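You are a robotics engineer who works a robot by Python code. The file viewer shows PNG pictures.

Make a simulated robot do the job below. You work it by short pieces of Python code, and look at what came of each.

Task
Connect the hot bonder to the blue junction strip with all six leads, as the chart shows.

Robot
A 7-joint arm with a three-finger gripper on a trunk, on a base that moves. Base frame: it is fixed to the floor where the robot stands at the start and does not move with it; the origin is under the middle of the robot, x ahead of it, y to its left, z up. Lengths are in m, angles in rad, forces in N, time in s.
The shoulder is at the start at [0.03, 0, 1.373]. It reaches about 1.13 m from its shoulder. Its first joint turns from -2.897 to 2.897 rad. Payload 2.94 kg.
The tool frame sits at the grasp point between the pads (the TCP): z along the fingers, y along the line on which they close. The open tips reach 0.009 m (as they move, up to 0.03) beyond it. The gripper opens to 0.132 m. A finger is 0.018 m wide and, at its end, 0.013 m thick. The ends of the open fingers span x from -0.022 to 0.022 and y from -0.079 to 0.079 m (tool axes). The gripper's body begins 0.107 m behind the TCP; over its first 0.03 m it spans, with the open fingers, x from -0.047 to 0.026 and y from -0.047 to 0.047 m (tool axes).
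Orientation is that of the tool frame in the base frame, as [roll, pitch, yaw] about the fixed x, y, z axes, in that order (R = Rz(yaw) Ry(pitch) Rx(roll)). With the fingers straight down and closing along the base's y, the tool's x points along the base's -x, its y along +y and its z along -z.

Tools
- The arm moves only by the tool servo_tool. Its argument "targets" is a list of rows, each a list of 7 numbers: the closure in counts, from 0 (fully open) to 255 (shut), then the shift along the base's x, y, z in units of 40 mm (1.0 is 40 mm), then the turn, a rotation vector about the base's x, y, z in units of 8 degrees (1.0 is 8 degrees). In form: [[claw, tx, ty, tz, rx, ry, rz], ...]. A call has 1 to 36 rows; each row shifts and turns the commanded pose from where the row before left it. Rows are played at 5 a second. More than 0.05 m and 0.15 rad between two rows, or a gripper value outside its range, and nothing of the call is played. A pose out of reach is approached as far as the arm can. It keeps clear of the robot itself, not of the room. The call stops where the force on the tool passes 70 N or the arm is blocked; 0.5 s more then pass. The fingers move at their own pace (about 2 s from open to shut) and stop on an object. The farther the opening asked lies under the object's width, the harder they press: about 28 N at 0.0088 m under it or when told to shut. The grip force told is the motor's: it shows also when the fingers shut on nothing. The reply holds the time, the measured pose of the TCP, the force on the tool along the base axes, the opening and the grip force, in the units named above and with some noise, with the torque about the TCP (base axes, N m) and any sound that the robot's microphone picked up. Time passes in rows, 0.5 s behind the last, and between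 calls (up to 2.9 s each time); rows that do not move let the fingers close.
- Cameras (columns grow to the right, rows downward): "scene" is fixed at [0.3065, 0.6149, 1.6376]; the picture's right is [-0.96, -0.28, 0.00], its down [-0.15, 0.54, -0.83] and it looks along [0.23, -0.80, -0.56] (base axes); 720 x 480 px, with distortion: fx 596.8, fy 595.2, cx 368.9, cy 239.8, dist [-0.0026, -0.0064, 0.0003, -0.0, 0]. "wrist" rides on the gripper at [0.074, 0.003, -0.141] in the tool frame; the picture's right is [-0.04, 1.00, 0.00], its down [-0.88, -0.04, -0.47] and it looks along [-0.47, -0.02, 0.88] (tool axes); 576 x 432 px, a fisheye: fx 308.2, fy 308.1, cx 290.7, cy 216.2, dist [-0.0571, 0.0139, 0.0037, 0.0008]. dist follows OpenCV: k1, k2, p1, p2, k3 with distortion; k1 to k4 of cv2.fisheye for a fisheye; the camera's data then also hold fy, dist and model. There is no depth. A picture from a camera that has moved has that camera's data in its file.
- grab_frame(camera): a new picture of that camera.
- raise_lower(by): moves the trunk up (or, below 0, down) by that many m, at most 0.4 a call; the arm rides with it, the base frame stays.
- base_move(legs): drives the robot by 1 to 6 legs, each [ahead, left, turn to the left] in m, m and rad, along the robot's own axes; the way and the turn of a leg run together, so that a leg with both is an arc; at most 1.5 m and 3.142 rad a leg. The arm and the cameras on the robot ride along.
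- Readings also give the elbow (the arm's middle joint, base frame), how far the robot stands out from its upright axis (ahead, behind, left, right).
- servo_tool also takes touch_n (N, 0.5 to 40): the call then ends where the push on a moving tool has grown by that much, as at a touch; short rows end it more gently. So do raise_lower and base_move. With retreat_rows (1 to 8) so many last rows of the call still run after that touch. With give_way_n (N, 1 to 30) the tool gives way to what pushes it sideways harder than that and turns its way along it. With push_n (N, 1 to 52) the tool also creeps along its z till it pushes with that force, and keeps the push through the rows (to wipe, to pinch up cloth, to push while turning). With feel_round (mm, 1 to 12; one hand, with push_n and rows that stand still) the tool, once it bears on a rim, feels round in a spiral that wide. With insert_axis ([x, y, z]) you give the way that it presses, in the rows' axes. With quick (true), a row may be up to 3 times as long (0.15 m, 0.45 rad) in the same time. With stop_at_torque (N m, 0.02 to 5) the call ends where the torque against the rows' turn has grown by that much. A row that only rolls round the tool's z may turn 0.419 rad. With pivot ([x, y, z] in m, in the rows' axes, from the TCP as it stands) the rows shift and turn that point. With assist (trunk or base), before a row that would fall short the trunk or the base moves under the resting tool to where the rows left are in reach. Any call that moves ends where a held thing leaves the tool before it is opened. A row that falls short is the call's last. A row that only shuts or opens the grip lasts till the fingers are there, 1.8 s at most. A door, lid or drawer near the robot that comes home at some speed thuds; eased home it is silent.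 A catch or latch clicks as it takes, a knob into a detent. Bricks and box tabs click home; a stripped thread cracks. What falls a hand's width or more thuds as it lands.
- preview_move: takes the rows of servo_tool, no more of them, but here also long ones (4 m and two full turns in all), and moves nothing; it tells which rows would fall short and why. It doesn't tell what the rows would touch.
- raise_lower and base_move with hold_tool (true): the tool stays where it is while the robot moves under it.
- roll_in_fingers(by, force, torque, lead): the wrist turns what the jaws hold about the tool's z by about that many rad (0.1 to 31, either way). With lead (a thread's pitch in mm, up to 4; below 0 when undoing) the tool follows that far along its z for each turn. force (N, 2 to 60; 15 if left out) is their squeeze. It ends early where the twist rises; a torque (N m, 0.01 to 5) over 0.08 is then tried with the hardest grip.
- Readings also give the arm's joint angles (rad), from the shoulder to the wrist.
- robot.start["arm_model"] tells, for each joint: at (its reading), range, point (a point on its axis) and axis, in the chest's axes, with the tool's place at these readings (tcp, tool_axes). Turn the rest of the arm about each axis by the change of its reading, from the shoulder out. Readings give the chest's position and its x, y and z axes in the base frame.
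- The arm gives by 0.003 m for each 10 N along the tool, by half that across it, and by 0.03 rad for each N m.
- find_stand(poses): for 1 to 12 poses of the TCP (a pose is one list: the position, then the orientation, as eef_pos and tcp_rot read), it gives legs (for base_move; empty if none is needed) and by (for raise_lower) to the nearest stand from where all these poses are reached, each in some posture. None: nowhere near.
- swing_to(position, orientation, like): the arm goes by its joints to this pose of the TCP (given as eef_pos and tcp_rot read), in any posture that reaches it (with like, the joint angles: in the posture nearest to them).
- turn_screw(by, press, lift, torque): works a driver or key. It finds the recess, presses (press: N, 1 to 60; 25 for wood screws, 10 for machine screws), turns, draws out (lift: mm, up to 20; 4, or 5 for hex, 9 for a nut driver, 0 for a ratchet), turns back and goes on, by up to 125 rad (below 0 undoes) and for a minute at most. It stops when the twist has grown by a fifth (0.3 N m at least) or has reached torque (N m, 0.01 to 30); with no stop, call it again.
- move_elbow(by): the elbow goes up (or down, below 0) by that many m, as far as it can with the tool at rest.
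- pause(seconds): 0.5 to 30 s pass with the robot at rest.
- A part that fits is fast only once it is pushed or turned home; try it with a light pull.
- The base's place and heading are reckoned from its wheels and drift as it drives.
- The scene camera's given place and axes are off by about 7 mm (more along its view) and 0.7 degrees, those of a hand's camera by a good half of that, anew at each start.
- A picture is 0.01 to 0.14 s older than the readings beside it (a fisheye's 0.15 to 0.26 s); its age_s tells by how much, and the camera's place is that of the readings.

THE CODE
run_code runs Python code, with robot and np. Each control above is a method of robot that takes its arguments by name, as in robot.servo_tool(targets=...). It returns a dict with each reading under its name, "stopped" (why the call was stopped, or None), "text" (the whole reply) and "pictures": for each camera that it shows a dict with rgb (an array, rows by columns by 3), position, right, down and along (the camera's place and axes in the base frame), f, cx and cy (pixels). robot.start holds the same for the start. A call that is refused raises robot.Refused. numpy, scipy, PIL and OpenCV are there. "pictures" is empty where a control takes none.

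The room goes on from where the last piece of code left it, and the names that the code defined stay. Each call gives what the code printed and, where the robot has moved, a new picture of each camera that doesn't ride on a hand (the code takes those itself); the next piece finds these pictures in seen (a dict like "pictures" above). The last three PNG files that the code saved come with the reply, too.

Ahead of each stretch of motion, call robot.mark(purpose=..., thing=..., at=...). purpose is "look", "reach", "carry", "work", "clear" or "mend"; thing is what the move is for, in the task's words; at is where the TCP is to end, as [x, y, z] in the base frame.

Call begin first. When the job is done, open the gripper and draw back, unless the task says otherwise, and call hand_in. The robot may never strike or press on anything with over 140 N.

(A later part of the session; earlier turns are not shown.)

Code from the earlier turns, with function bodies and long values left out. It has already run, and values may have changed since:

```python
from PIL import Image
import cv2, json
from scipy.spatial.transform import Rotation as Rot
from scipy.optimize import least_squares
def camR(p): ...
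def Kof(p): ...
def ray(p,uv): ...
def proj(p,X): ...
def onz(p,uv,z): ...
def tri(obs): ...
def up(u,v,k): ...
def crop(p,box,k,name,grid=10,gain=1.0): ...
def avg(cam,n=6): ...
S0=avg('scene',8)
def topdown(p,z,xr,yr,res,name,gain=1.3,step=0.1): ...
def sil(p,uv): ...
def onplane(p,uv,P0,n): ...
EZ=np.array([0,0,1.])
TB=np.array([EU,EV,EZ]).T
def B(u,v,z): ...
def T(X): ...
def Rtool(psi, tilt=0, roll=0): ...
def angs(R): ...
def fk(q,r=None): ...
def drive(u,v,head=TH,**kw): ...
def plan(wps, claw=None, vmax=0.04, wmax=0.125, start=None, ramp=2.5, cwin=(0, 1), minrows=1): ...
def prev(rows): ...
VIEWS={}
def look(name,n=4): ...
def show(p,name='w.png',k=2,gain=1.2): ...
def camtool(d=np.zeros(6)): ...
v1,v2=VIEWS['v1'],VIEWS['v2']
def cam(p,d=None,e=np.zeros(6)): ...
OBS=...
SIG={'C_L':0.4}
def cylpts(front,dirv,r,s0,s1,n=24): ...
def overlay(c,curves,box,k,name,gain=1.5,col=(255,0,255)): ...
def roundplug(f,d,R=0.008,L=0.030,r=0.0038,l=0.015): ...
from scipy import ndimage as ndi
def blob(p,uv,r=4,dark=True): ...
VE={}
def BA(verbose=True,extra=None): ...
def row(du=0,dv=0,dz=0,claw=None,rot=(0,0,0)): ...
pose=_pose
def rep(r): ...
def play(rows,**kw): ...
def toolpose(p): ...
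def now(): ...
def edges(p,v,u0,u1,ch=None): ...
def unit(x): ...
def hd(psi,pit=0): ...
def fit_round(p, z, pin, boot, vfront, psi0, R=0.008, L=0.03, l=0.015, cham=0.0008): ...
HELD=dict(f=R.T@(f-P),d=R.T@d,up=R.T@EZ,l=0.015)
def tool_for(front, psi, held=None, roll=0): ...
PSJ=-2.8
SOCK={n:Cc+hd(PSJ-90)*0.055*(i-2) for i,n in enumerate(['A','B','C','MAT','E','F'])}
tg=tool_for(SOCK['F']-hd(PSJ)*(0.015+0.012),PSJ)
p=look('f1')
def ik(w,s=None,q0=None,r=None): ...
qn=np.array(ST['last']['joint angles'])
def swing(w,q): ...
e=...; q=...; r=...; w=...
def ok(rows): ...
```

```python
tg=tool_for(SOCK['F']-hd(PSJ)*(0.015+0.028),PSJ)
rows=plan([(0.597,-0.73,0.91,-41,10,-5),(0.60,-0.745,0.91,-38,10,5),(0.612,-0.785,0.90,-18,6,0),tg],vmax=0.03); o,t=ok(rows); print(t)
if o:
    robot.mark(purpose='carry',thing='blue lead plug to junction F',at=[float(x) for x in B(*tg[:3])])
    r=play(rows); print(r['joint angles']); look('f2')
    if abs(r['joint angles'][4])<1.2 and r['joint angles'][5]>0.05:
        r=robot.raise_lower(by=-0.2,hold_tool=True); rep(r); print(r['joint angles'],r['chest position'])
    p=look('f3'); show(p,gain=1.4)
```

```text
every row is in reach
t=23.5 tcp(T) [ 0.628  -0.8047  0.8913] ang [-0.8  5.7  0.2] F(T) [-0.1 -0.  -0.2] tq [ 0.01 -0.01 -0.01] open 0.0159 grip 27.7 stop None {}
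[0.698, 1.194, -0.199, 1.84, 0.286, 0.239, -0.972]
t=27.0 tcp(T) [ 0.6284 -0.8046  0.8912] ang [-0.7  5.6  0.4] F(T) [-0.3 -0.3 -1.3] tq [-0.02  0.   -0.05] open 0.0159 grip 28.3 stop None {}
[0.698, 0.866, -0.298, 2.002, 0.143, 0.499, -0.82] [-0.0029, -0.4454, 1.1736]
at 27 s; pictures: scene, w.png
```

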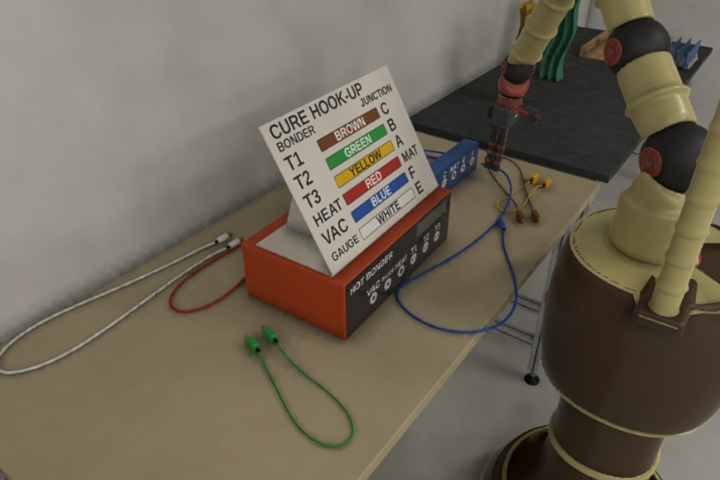

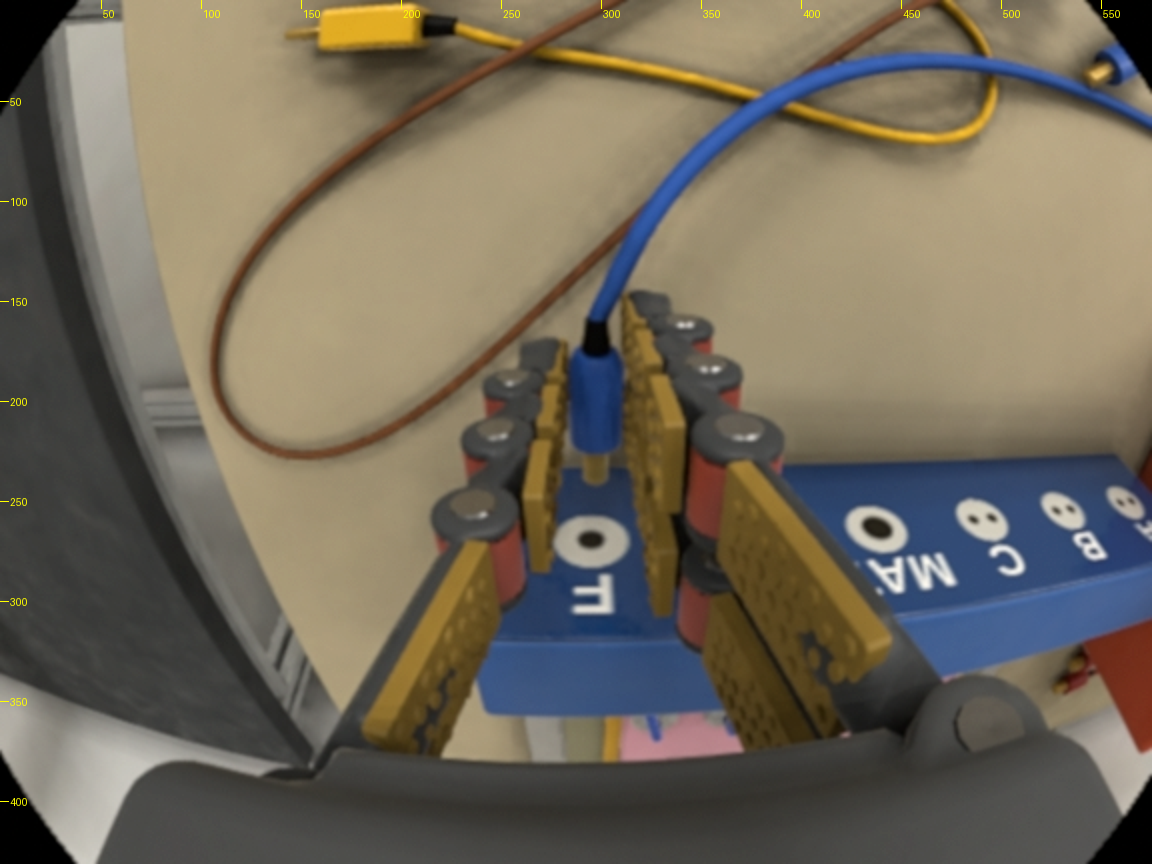

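```python
def blob(p,uv,r=4,dark=True):
    g=p['rgb'].astype(float).mean(2); u,v=uv; r=int(r)
    for _ in range(6):
        x0,y0=int(round(u)),int(round(v)); Y,X=np.mgrid[y0-r-1:y0+r+2,x0-r-1:x0+r+2]
        okk=(X>=0)&(Y>=0)&(X<g.shape[1])&(Y<g.shape[0]); s=g[np.clip(Y,0,g.shape[0]-1),np.clip(X,0,g.shape[1]-1)]; m=(np.hypot(X-u,Y-v)<=r)&okk
        s=-s if dark else s; th=(s[m].max()+np.percentile(s[m],10))/2; w=np.clip(s-th,0,None)*m
        lab,_=ndi.label(w>0); k=np.unravel_index(np.argmax(w/(1+0.3*np.hypot(X-u,Y-v))),w.shape); w=w*(lab==lab[k])
        u,v=(w*X).sum()/w.sum(),(w*Y).sum()/w.sum()
    return (round(float(u),2),round(float(v),2))
f3=VIEWS['f3']
for n,uv,rr in [('F',(295.3,269.5),9),('MAT',(438,264),10),('C_R',(485.7,259.5),3),('C_L',(495,259),3),('B_R',(528,255),3),('B_L',(535,254.5),3)]:
    OBS.setdefault(n,{})['f3']=blob(f3,uv,rr); SIG[n]=0.3
for n,uv,rr in [('F',(306.5,304),8),('MAT',(415,239.5),10)]: OBS[n]['f1']=blob(VIEWS['f1'],uv,rr)
for n,uv,rr in [('F',(234.5,254),7),('MAT',(340.3,241),9)]: OBS[n]['v1']=blob(v1,uv,rr)
HE,PTS=BA()
crop(f3,(260,150,340,310),7,'a.png',gain=1.3); crop(f3,(500,310,576,380),12,'b.png',gain=1.4)
```

```text
C_L [ 0.7043 -0.6396  0.8648] [[-0.0, -0.0], [0.2, -0.0], [-0.1, 0.1], [-0.1, 0.0], [-0.0, -0.1], [0.0, -0.0], [-0.0, -0.0]]
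a_tip [ 0.5457 -0.5692  0.8281] [[0.1, 0.1], [-0.1, 0.9], [0.0, -0.8]]
a_boot [ 0.545 -0.515  0.829] [[0.1, -0.2], [-0.3, 0.1], [0.4, -0.1]]
b_boot [ 0.5046 -0.5155  0.829 ] [[0.1, -0.1], [0.1, 0.0]]
bcorner [ 0.6024 -0.4612  0.8245] [[-0.1, -0.3], [-0.5, -0.4], [0.5, 0.3]]
B1boot [ 0.4986 -0.6624  0.8322] [[-0.1, 0.6], [-0.6, -0.1]]
A_L [ 0.7085 -0.5301  0.8652] [[0.0, -0.1], [-0.1, -0.0], [0.1, 0.0], [-0.0, 0.1], [0.0, 0.0]]
A_R [ 0.7081 -0.5411  0.8651] [[0.0, -0.0], [-0.0, 0.0], [0.0, 0.0], [-0.0, -0.0], [0.0, 0.0]]
B_L [ 0.7066 -0.5849  0.8649] [[0.0, -0.0], [0.0, 0.0], [0.0, -0.0], [0.0, 0.0], [-0.0, 0.1], [0.1, -0.0]]
B_R [ 0.7061 -0.5959  0.8649] [[-0.0, 0.0], [0.1, 0.0], [-0.0, -0.1], [-0.0, -0.0], [0.0, 0.0], [0.0, -0.0]]
C_R [ 0.7039 -0.6506  0.8649] [[0.0, 0.1], [-0.0, -0.0], [0.0, -0.0], [0.0, -0.0], [0.1, -0.1], [-0.1, 0.0]]
F [ 0.6975 -0.8089  0.8648] [[-0.0, 0.1], [-0.1, -0.1], [0.2, -0.0]]
MAT [ 0.7018 -0.6997  0.865 ] [[0.0, 0.0], [0.0, -0.0], [-0.0, 0.0]]
HE [-0.0065 -0.0038  0.0064  0.0037 -0.0042 -0.0071  0.0291  0.0084  0.0343  0.1331] sd [0.0008 0.0008 0.0011 0.0041 0.0043 0.0023 0.0007 0.0007 0.0003 0.0008] cost 14.3891624271895
{'v1': [0.8, 0.7, -0.5, 0.3, -0.1, 1.9], 'v2': [-1.2, 0.1, 0.2, -1.4, 1.4, 2.3], 'v3': [0.9, 0.1, 0.4, -0.8, -1.8, -2.2], 'v4': [-0.4, -0.5, -0.6, 0.7, 0.8, -0.6], 'v4a': [0.0, 0.2, -0.2, 0.8, 0.2, -0.3], 'f1': [0.0, -0.0, 0.3, 2.3, -0.4, -3.7], 'f3': [-0.1, -0.6, 0.3, -1.0, -0.1, 1.8]}
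at 27 s; pictures: a.png, b.png
```

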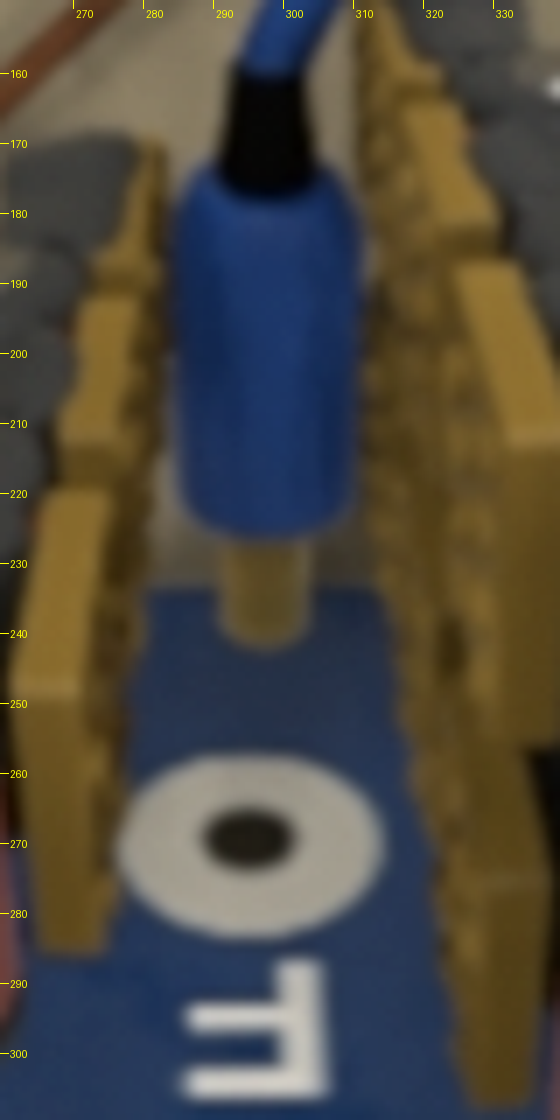

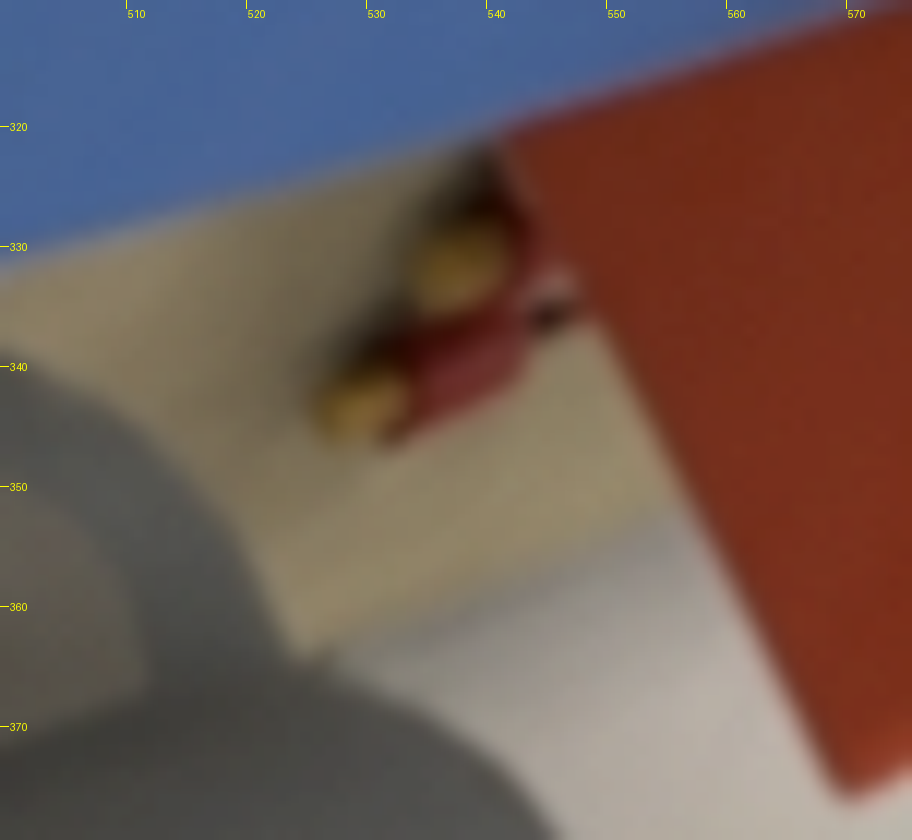

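```python
def inhand(name,f,d,l,e=None):
    P,R=toolpose(VIEWS[name]); return dict(f=R.T@(f-P),d=R.T@d,up=R.T@EZ,l=l)
def viewpt(name,X):
    # a map point, as it lies in the frame of this view's own TCP reading
    e=VE[name]; P,R=toolpose(VIEWS[name]); return P+Rot.from_rotvec(e[3:]).as_matrix().T@(X-P-e[:3])
zz=viewpt('v4',B(0.545,-0.555,0.8285))[2]
f,d=fit_round(VIEWS['v4'],zz,(297.2,236),(297.4,169),226.3,-90); HELD=inhand('v4',f,d,0.015); print(HELD)
PSJ=-2.3; Fv=viewpt('f3',PTS['F']); print(T(Fv))
tg=tool_for(Fv-hd(PSJ)*(0.015+0.003),PSJ); print(np.array(tg))
r=play(plan([tg],vmax=0.01))
p=look('f4')
def pinpos(r=None):
    P,R=pose(r); return P+R@(HELD['f']+HELD['d']*HELD['l'])
print('pin',T(pinpos()))
P,R=pose(); overlay(cam(p),roundplug(P+R@HELD['f'],R@HELD['d'])+cylpts(Fv,hd(PSJ),0.0045,0,0)+cylpts(Fv,hd(PSJ),0.013,0,0),(265,190,335,270),11,'a.png')
```

```text
{'f': array([-0.0234, -0.0005,  0.0274]), 'd': array([-0.9943, -0.0273,  0.1028]), 'up': array([-0.1028,  0.0006, -0.9947]), 'l': 0.015}
[ 0.6976 -0.8084  0.8645]
[ 0.6536 -0.8068  0.8894 -0.7332  5.9015  0.0338]
t=29.1 tcp(T) [ 0.6533 -0.8084  0.8905] ang [-0.9  5.8 -0.1] F(T) [ 0.1 -0.2 -0.3] tq [-0.03 -0.03 -0.06] open 0.0159 grip 27.7 stop None {}
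pin [ 0.6944 -0.81    0.8656]
at 29 s; pictures: scene, a.png
```

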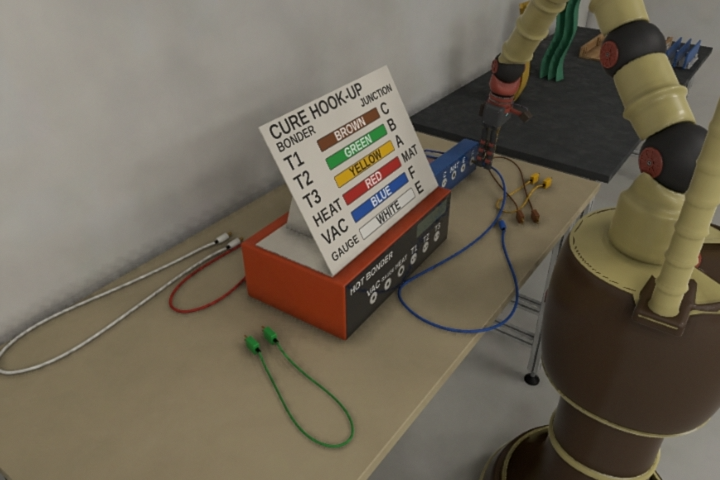

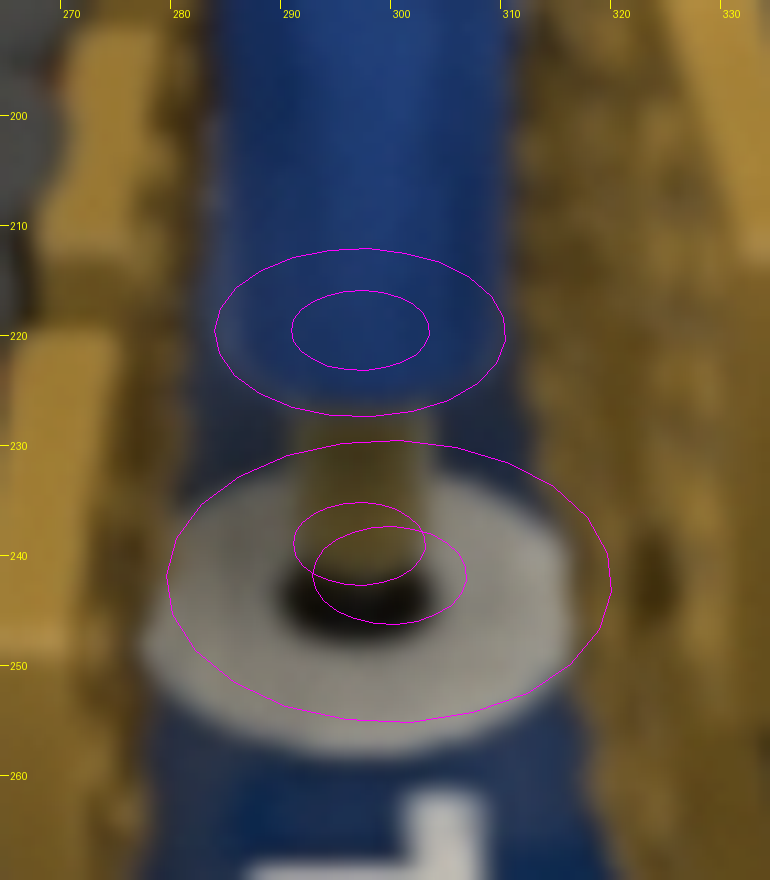

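```python
def pnp(name,ids,extra={},rad={'F':9,'MAT':10,'E':9,'VAC':9,'GAUGE':9,'HEAT':10},verbose=True):
    p=VIEWS[name]; ob=dict(extra); sg={n:0.6 for n in extra}
    for n in ids:
        uv=proj(cam(p),PTS[n]); ob[n]=blob(p,uv,rad.get(n,3)); sg[n]=0.25
    def res(e):
        c=cam(p,HE,e); return np.concatenate([e/np.array([.001]*3+[.003]*3)]+[(proj(c,PTS[n])-uv)/sg[n] for n,uv in ob.items()])
    s=least_squares(res,np.zeros(6),x_scale=0.001); e=s.x; VE[name]=e; p['ob']=ob
    if verbose: print('pnp',name,'dP',np.round(T(e[:3])*1000,1),'dR',np.round(np.degrees(T(e[3:])),2),{n:np.round(proj(cam(p,HE,e),PTS[n])-uv,1).tolist() for n,uv in ob.items()})
    P,R=toolpose(p); return P+e[:3],Rot.from_rotvec(e[3:]).as_matrix()@R
P,R=pnp('f4',['MAT','C_L','C_R','B_L','B_R'],{'F':(297,243.8)})
tip=P+R@(HELD['f']+HELD['d']*HELD['l']); print(T(tip),T(PTS['F']),T(R@HELD['d']))
```

```text
pnp f4 dP [-0.5  1.  -1.1] dR [0.02 0.03 0.05] {'F': [0.5, -0.1], 'MAT': [-0.0, -0.0], 'C_L': [-0.1, -0.0], 'C_R': [-0.1, -0.0], 'B_L': [0.2, -0.0], 'B_R': [0.0, 0.1]}
[ 0.6939 -0.809   0.8645] [ 0.6975 -0.8089  0.8648] [ 0.9991 -0.0413 -0.0015]
at 29 s; pictures: none, as the robot has not moved
```

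```python
def along(psi,s,dv=0,dz=0,claw=None):
    D=T(hd(psi)*s+hd(psi+90)*dv); return row(D[0],D[1],dz,claw)
robot.mark(purpose='work',thing='blue lead plug into junction F',at=[float(x) for x in pose()[0]+hd(PSJ)*0.0186])
P0=pose()[0]
rows=[along(PSJ,0.002,dz=0.0003)]+[along(PSJ,0.002)]*6+[along(PSJ,0.0015)]*5
r=play(rows,touch_n=12); print(r['text']); print('moved',T(pose()[0]-P0))
p=look('f5'); crop(p,(255,150,345,290),7,'a.png',gain=1.6)
```

```text
t=31.9 tcp(T) [ 0.6692 -0.8091  0.8896] ang [-1.   5.8 -0.1] F(T) [-0.2 -2.1  1.1] tq [-0.09  0.   -0.11] open 0.0159 grip 27.7 stop stopped in row 11: the force on the tool changed by as much as was asked; the commanded pose now lies on the row's line, as far along as the tool got {}
clock: 31.9
eef_pos: [0.3983, -0.9715, 0.8896]
tcp_rot: [-3.139, 0.102, 2.823]
wrist_force: [-0.8, -1.9, 1.1]
torque: [-0.09, 0.03, -0.11]
opening: 0.0159
finger_force: 27.7
joint angles: [0.656, 0.911, -0.298, 1.902, 0.117, 0.543, -0.75]
elbow: [0.2124, -0.7334, 1.4726]
joints allow a turn about the tool's z of: [3.665, -2.094]
trunk travel left (down, up): [-0.239, 0.301]
robot x, y, heading: [-0.0027, -0.442, -0.317]
stands out: [0.59, 0.279, 0.27, 0.444]
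chest position: [-0.0026, -0.4459, 1.1738]
chest axes: [[0.951, -0.3093, -0.0048], [0.3093, 0.951, 0.0027], [0.0037, -0.004, 1.0]]
stopped in row 11: the force on the tool changed by as much as was asked; the commanded pose now lies on the row's line, as far along as the tool got
moved [ 0.0158 -0.0007 -0.0009]
at 32 s; pictures: scene, a.png
```

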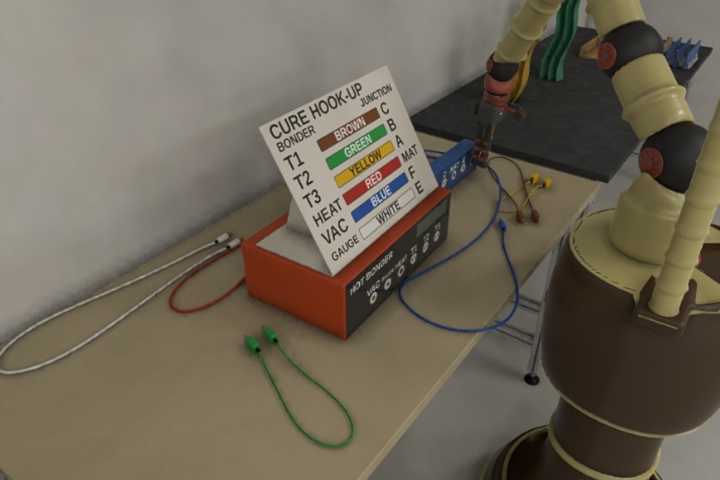

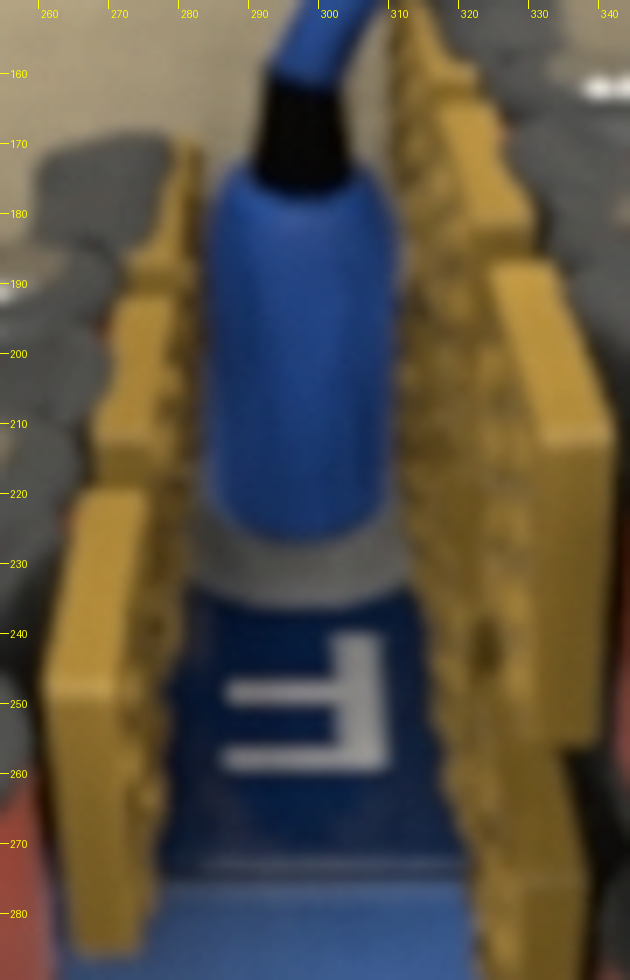

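```python
def gap(name,sock,psi,ids,extra={}):
    P,R=pnp(name,ids,extra); f=P+R@HELD['f']; dd=f-PTS[sock]
    print('front face: along %.1f, left %.1f, up %.1f mm'%(dd@hd(psi)*1000,dd@hd(psi+90)*1000,dd[2]*1000),'dir',np.round(np.degrees([np.arctan2(T(R@HELD['d'])[1],T(R@HELD['d'])[0]),(R@HELD['d'])[2]]),1))
    return P,R
P,R=gap('f5','F',PSJ,['MAT','C_L','C_R','B_L','B_R'])
show(VIEWS['f5'],gain=1.4)
c=cam(VIEWS['f5'],HE,VE['f5']); overlay(c,roundplug(P+R@HELD['f'],R@HELD['d'])+cylpts(PTS['F'],hd(PSJ),0.013,0,0),(265,190,335,270),11,'a.png',gain=2)
```

```text
pnp f5 dP [-0.5  0.9  0.5] dR [ 0.06 -0.    0.08] {'MAT': [0.1, 0.0], 'C_L': [-0.1, -0.1], 'C_R': [-0.0, 0.0], 'B_L': [0.1, 0.0], 'B_R': [0.0, -0.0]}
front face: along -2.9, left -0.4, up 0.3 mm dir [-2.5 -0.1]
at 32 s; pictures: w.png, a.png
```

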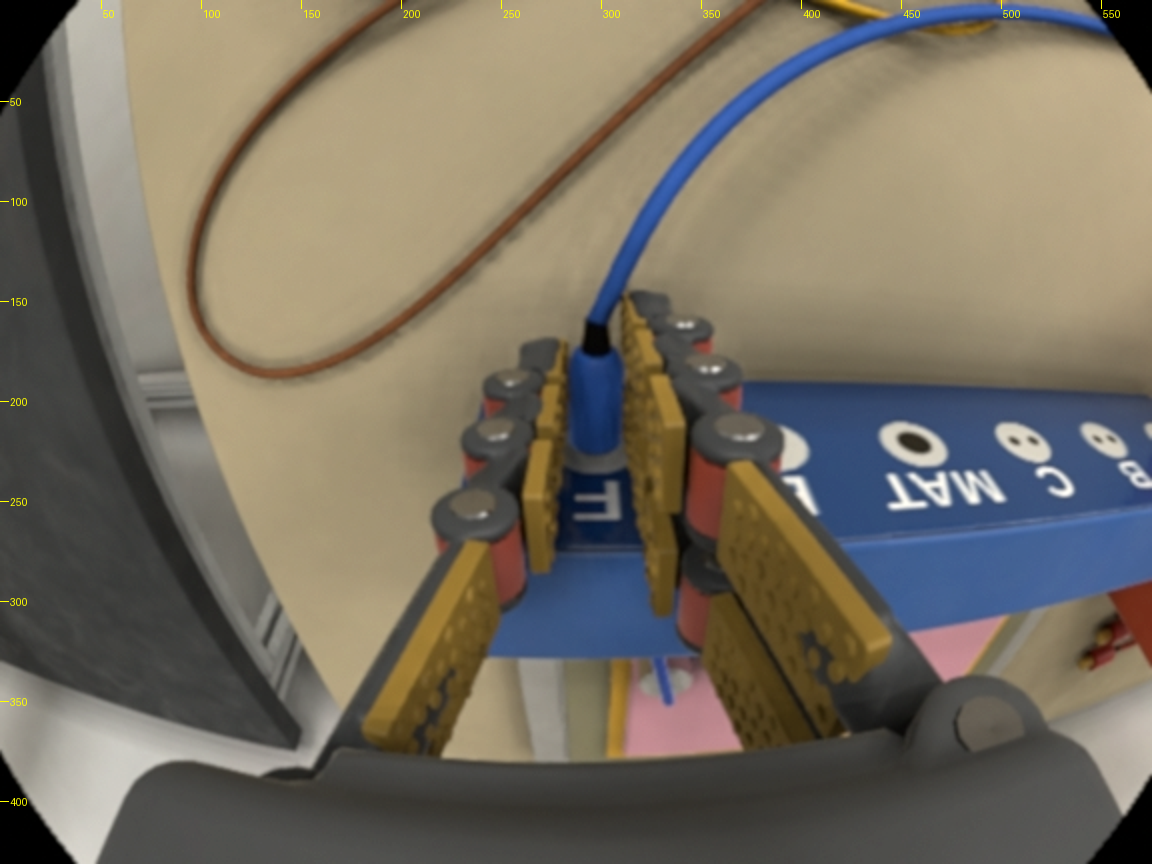

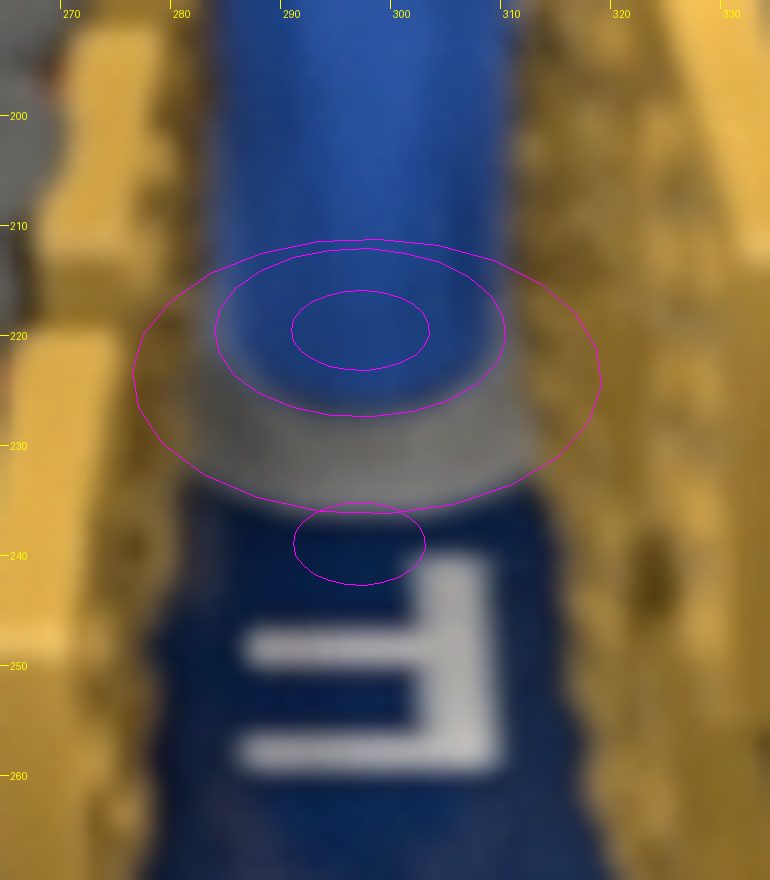

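```python
r=play([along(PSJ,0.0012)]*2+[along(PSJ,0.0011)]+[row()]*2)
p=look('f6'); P,R=gap('f6','F',PSJ,['MAT','C_L','C_R','B_L','B_R']); crop(p,(255,150,345,290),7,'a.png',gain=1.6)
```

```text
t=33.0 tcp(T) [ 0.6692 -0.8091  0.8896] ang [-1.1  5.6 -0.1] F(T) [-6.9 -2.6  3.3] tq [-0.04  0.06 -0.11] open 0.0159 grip 27.7 stop None {'mean force': [-7.49, 0.1, 2.81]}
pnp f6 dP [-0.4  1.   0.5] dR [ 0.03 -0.    0.1 ] {'MAT': [0.1, 0.1], 'C_L': [-0.1, -0.0], 'C_R': [-0.0, -0.0], 'B_L': [0.1, -0.0], 'B_R': [0.0, -0.0]}
front face: along -2.8, left -0.3, up 0.3 mm dir [-2.5 -0.3]
at 33 s; pictures: scene, a.png
```

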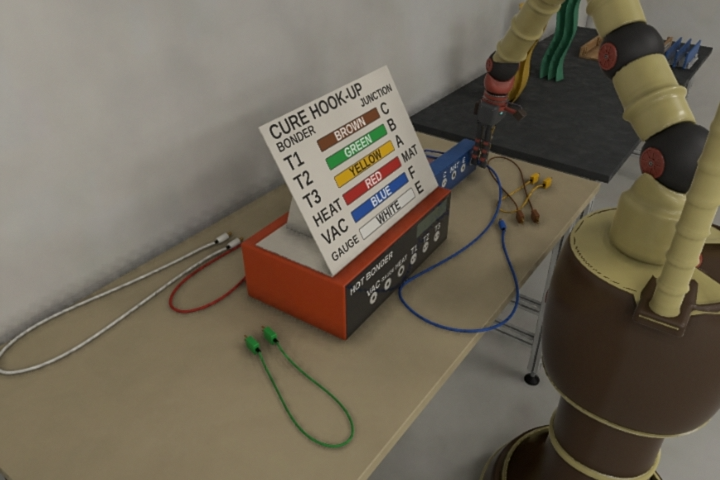

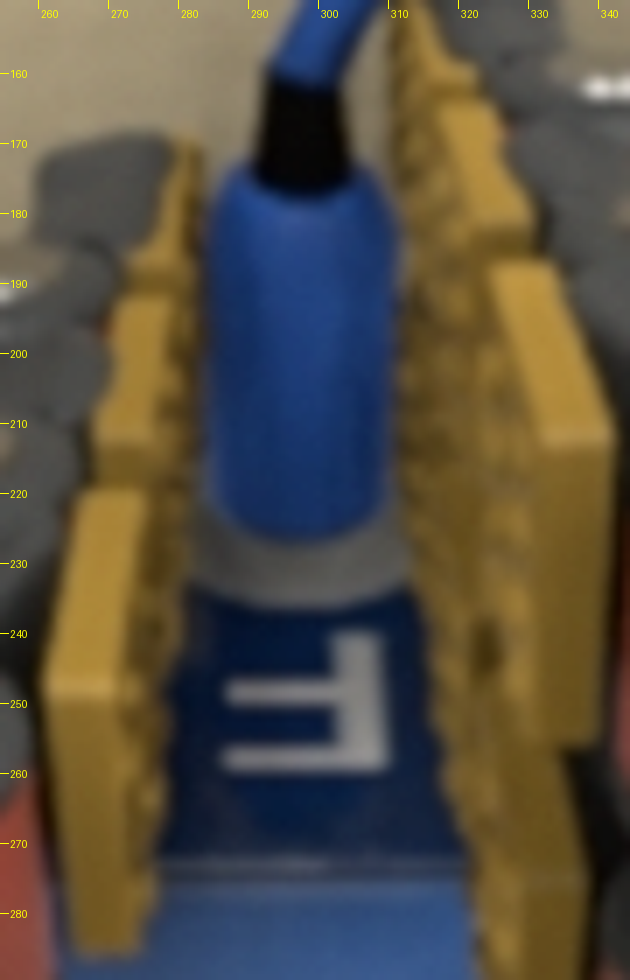

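```python
r=play([along(PSJ,0.0015,dz=0.0001)]*4+[row()]*2)
p=look('f7'); P,R=gap('f7','F',PSJ,['MAT','C_L','C_R','B_L','B_R']); crop(p,(255,150,345,290),7,'a.png',gain=1.6)
```

```text
t=34.3 tcp(T) [ 0.6728 -0.8094  0.891 ] ang [-1.   5.3 -0. ] F(T) [-13.5  -3.9   2.3] tq [-0.08  0.2  -0.11] open 0.0159 grip 27.9 stop None {'mean force': [-13.91, 0.96, 2.35], 'heard': 'snap'}
pnp f7 dP [-2.6  3.3 -3.2] dR [ 0.26  0.07 -1.34] {'MAT': [-0.2, 0.3], 'C_L': [0.7, -1.7], 'C_R': [0.6, -1.3], 'B_L': [-2.7, 5.4], 'B_R': [1.5, -2.7]}
front face: along -1.6, left 1.2, up -2.2 mm dir [-3.9 -0.7]
at 34 s; pictures: scene, a.png
```

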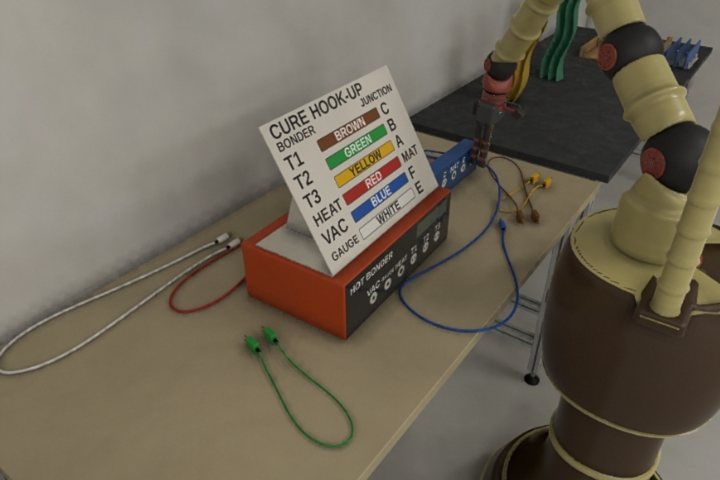

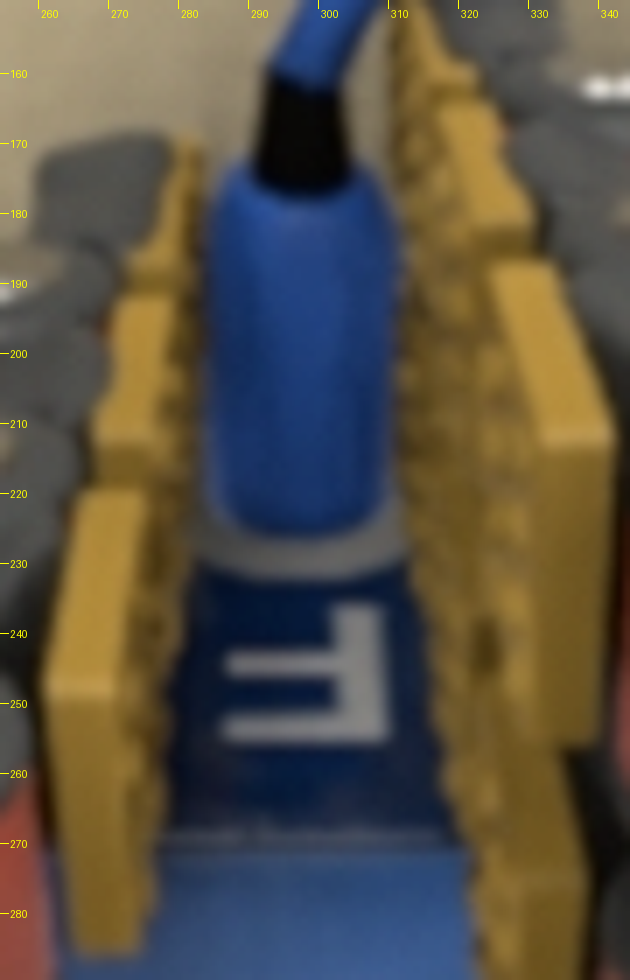

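```python
r=play([along(PSJ,-0.003)]*2+[along(PSJ,-0.0022)]+[row()]*3)
p=look('f8'); crop(p,(255,150,345,290),7,'a.png',gain=1.6)
S=avg('scene',4); crop(S,(380,130,560,350),5,'b.png',gain=1.4)
```

```text
t=35.6 tcp(T) [ 0.6724 -0.8095  0.8906] ang [-1.   6.  -0.3] F(T) [ 6.5 -1.7 -1.4] tq [-0.06 -0.03 -0.08] open 0.0159 grip 28.6 stop None {'mean force': [3.52, -3.78, -0.87]}
at 36 s; pictures: scene, a.png, b.png
```

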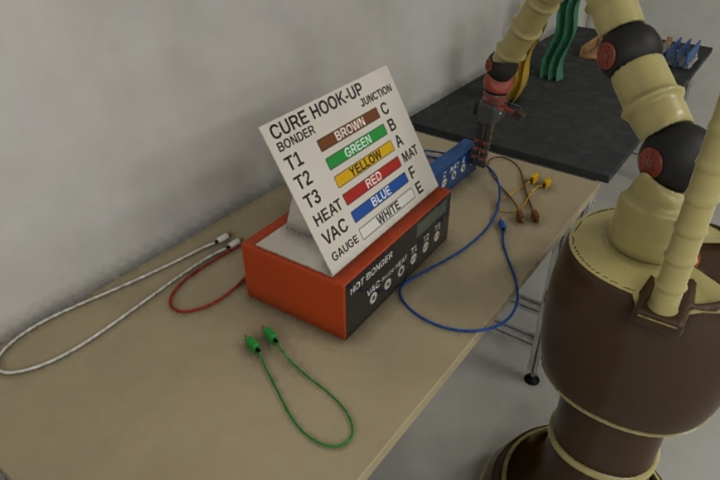

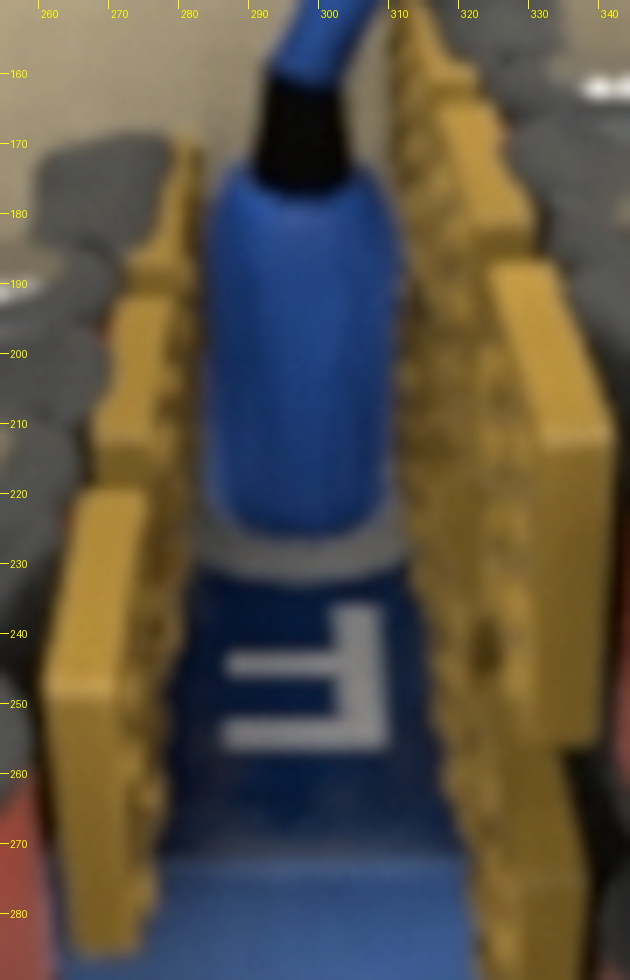

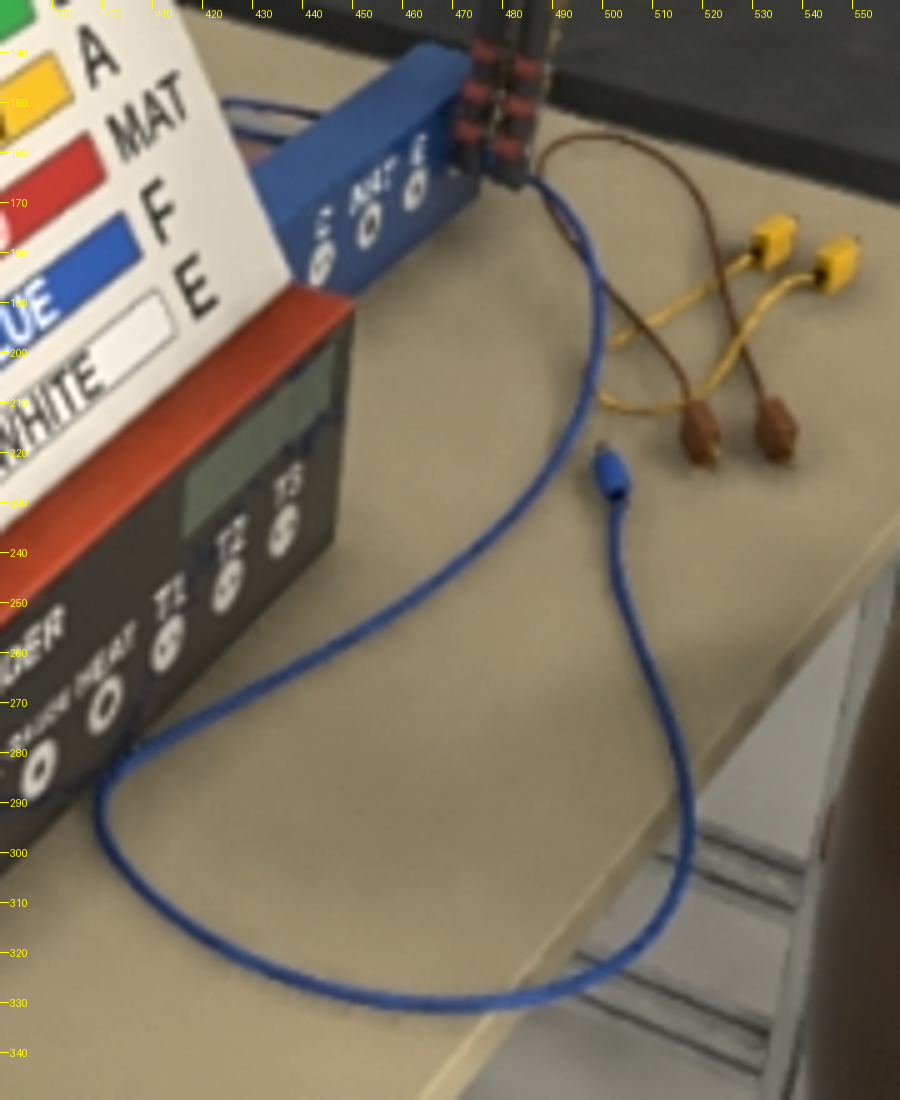

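```python
PTS['E']=(PTS['F']+PTS['MAT'])/2; PTS['C']=(PTS['C_L']+PTS['C_R'])/2; PTS['B']=(PTS['B_L']+PTS['B_R'])/2; PTS['A']=(PTS['A_L']+PTS['A_R'])/2
SOBS={'F':(471.3,160.5),'E':(462.3,167.3),'MAT':(453,174.5),'C':(443.7,182),'a_boot':(477.3,233),'b_boot':(492.5,237.5),'bcorner':(446,238)}
def scam(p,e):
    Rc=Rot.from_rotvec(e[3:]).as_matrix()@camR(S0); return dict(p,position=S0['position']+e[:3],right=Rc[:,0],down=Rc[:,1],along=Rc[:,2])
def fitscene():
    f=lambda e: np.concatenate([e/np.array([.015,.015,.007,.012,.012,.02])]+[(proj(scam(S0,e),PTS[n])-uv)/0.5 for n,uv in SOBS.items()])
    s=least_squares(f,np.zeros(6),x_scale=0.001); print('scene',s.x,np.round(s.fun[6:]*0.5,1)); return s.x
SE=fitscene(); SC=scam(S,SE); ZT=0.8205
for nm,uv in [('b tip',(499.8,219)),('b boot',(503,229))]: print(nm,T(onz(SC,uv,ZT+0.008)))
FLs=onz(SC,(346,339),ZT); print('FL',T(FLs),'FR',T(onz(SC,(446,238),ZT)))
for nm,uv in [('VAC',(373,297.3)),('GAUGE',(387.3,283.5)),('HEAT',(400.5,270.3)),('T1',(413.2,258)),('T2',(425,246.5)),('T3',(436.3,235.7))]:
    PTS[nm]=onz(SC,uv,0.865); print(nm,T(PTS[nm]))
def tmap(p,name='a.png',ur=(0.25,1.25),vr=(-1.05,0.55),res=0.001,z=None,gain=1.3,step=0.1):
    from PIL import ImageDraw
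    z=ZT+0.004 if z is None else z
    us=np.arange(ur[1],ur[0],-res); vs=np.arange(vr[1],vr[0],-res); V,U=np.meshgrid(vs,us)
    Pw=np.stack([U.ravel(),V.ravel(),np.full(U.size,z)],1)@TB.T; uv=proj(p,Pw).reshape(U.shape+(2,)).astype(np.float32)
    I=Image.fromarray(cv2.remap(np.clip(p['rgb']*gain,0,255).astype(np.uint8),uv[...,0],uv[...,1],cv2.INTER_CUBIC)); D=ImageDraw.Draw(I)
    for u in np.arange(np.ceil(ur[0]/step)*step,ur[1],step):
        y=(ur[1]-u)/res; D.text((2,y-5),'%.2f'%u,fill=(255,255,0))
        for v in np.arange(np.ceil(vr[0]/step)*step,vr[1],step):
            x=(vr[1]-v)/res; D.ellipse([x-1,y-1,x+1,y+1],fill=(255,255,0))
    for v in np.arange(np.ceil(vr[0]/step)*step,vr[1],step): D.text(((vr[1]-v)/res-12,2),'%.2f'%v,fill=(255,255,0))
    if name: I.save(name)
    return I
tmap(SC)
c=cam(VIEWS['f3'],HE,VE['f3']); print('b pin f3',T(onz(c,(546,38),ZT+.008)),T(onz(c,(557,32),ZT+.008)))
c=cam(VIEWS['f3'],HE,VE['f3']); print('red',T(onz(c,(537.5,332),ZT+.011)),T(onz(c,(529,343.5),ZT+.011)))
```

```text
scene [-0.002  -0.0104 -0.001  -0.0027  0.0004 -0.0164] [-0.2 -0.3  0.1 -0.   0.3  0.1 -0.   0.4 -0.3 -0.1 -0.1  0.2  0.2 -0.3]
b tip [ 0.5228 -0.6074  0.8285]
b boot [ 0.498  -0.5672  0.8285]
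FL [ 0.6108 -0.0371  0.8205] FR [ 0.6047 -0.4653  0.8205]
VAC [ 0.6059 -0.1286  0.865 ]
GAUGE [ 0.6047 -0.183   0.865 ]
HEAT [ 0.6045 -0.2377  0.865 ]
T1 [ 0.6034 -0.2923  0.865 ]
T2 [ 0.6025 -0.3463  0.865 ]
T3 [ 0.6012 -0.4     0.865 ]
b pin f3 [ 0.5207 -0.6055  0.8285] [ 0.5118 -0.5918  0.8285]
red [ 0.9429 -0.3893  0.8315] [ 0.9806 -0.3858  0.8315]
at 36 s; pictures: a.png
```

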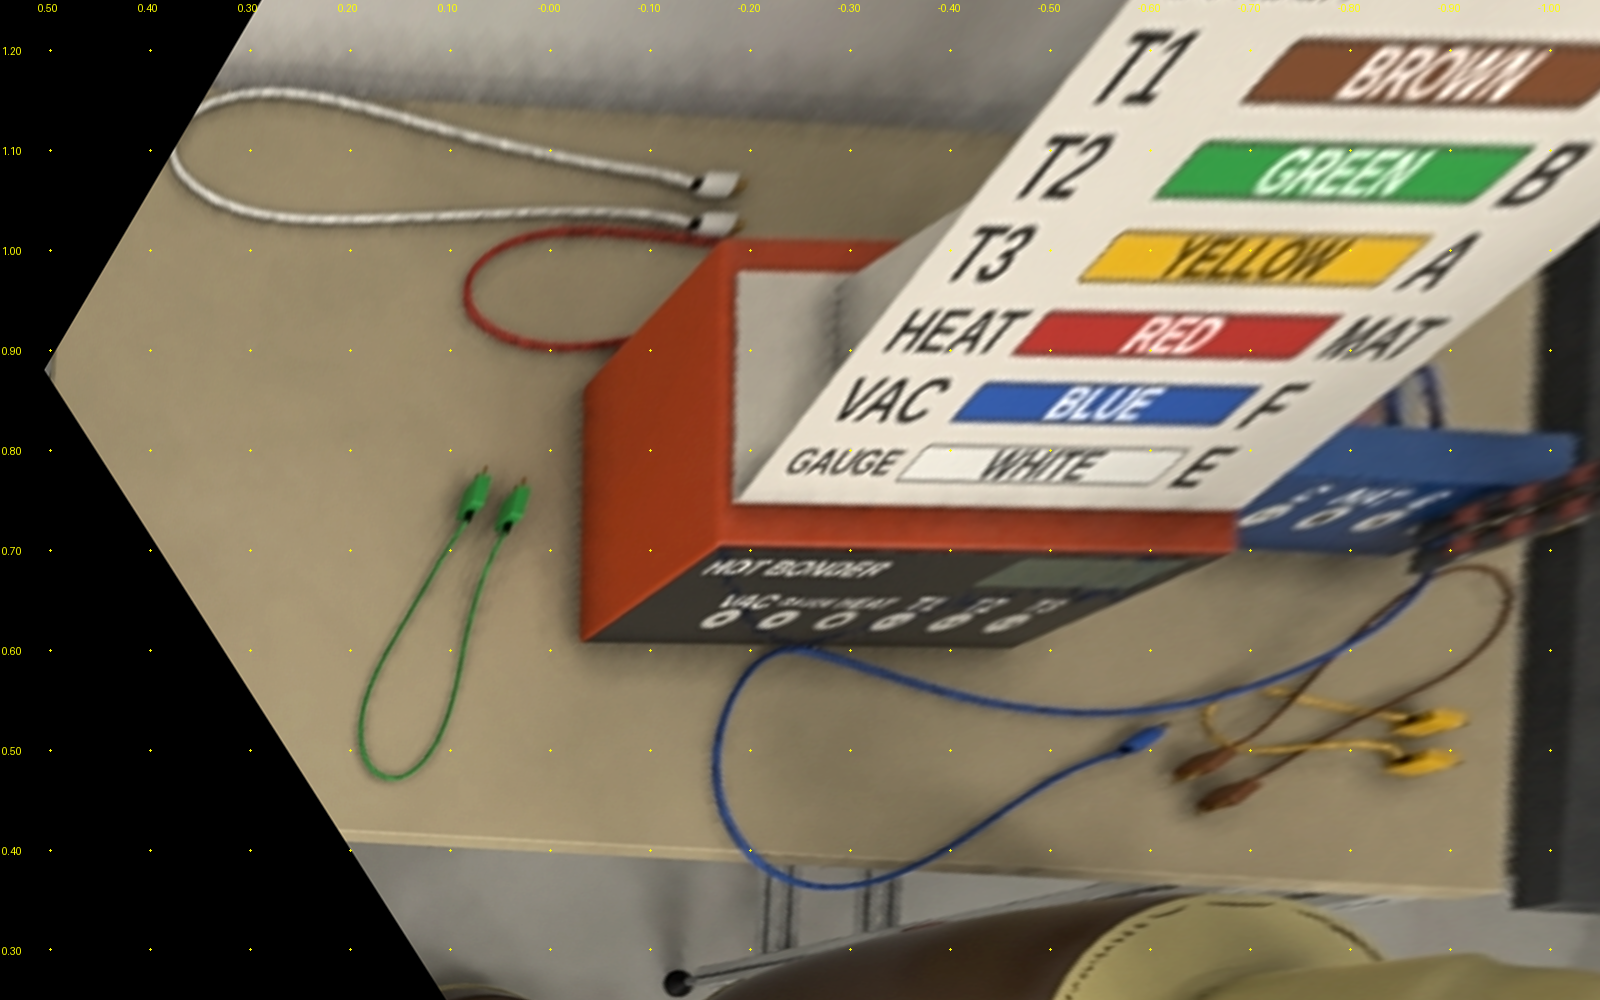

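```python
TILT=6; ZG=0.8537; BACK=0.0268
def graspw(front,psi,z=ZG,back=BACK,left=0,tilt=TILT):
    g=T(front-hd(psi)*back+hd(psi+90)*left); return [g[0],g[1],z,psi,tilt,0]
def go(wps,still=2,check=True,**kw):
    pk={k:kw.pop(k) for k in list(kw) if k in('claw','vmax','wmax','cwin','ramp','minrows')}
    rows=plan(wps,**pk); rows+= [row(claw=rows[-1][0])]*still
    o,t=ok(rows)
    if not o: print('NOT PLAYED:',len(rows),t); return None
    r=play(rows,**kw); print('  q',r['joint angles']); return r
def release(psi,claw=200):
    robot.mark(purpose='clear',thing='plug in its socket',at=[float(x) for x in pose()[0]+np.array([0,0,0.04])])
    return play([along(psi,0.002,claw=claw),row(claw=claw),row(claw=claw)])
release(PSJ)
fb=B(0.5135,-0.5945,0.8285); g=graspw(fb,-57,z=0.885)
robot.mark(purpose='reach',thing='blue lead, second plug',at=[float(x) for x in B(g[0],g[1],ZG)])
r=go([(0.666,-0.809,0.925,-1,6),(0.60,-0.74,0.945,-22,6),(0.515,-0.60,0.915,-52,6),g],claw=203)
p=look('b1'); show(p,gain=1.4)
```

```text
t=36.7 tcp(T) [ 0.6714 -0.8082  0.8904] ang [-1.   5.8 -0.1] F(T) [ 0.7  0.4 -0.2] tq [-0.01 -0.01 -0.01] open 0.0286 grip 0.0 stop None {'mean force': [0.55, -1.21, -0.83]}
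t=40.3 tcp(T) [ 0.4996 -0.5711  0.8856] ang [-56.8   6.2  -0.1] F(T) [ 0.1  0.9 -0.3] tq [-0.    0.01  0.  ] open 0.0273 grip 0.0 stop None {'mean force': [-0.04, 0.18, -0.11]}
  q [0.347, 0.45, 0.023, 2.499, -0.702, 0.101, 1.328]
at 40 s; pictures: scene, w.png
```

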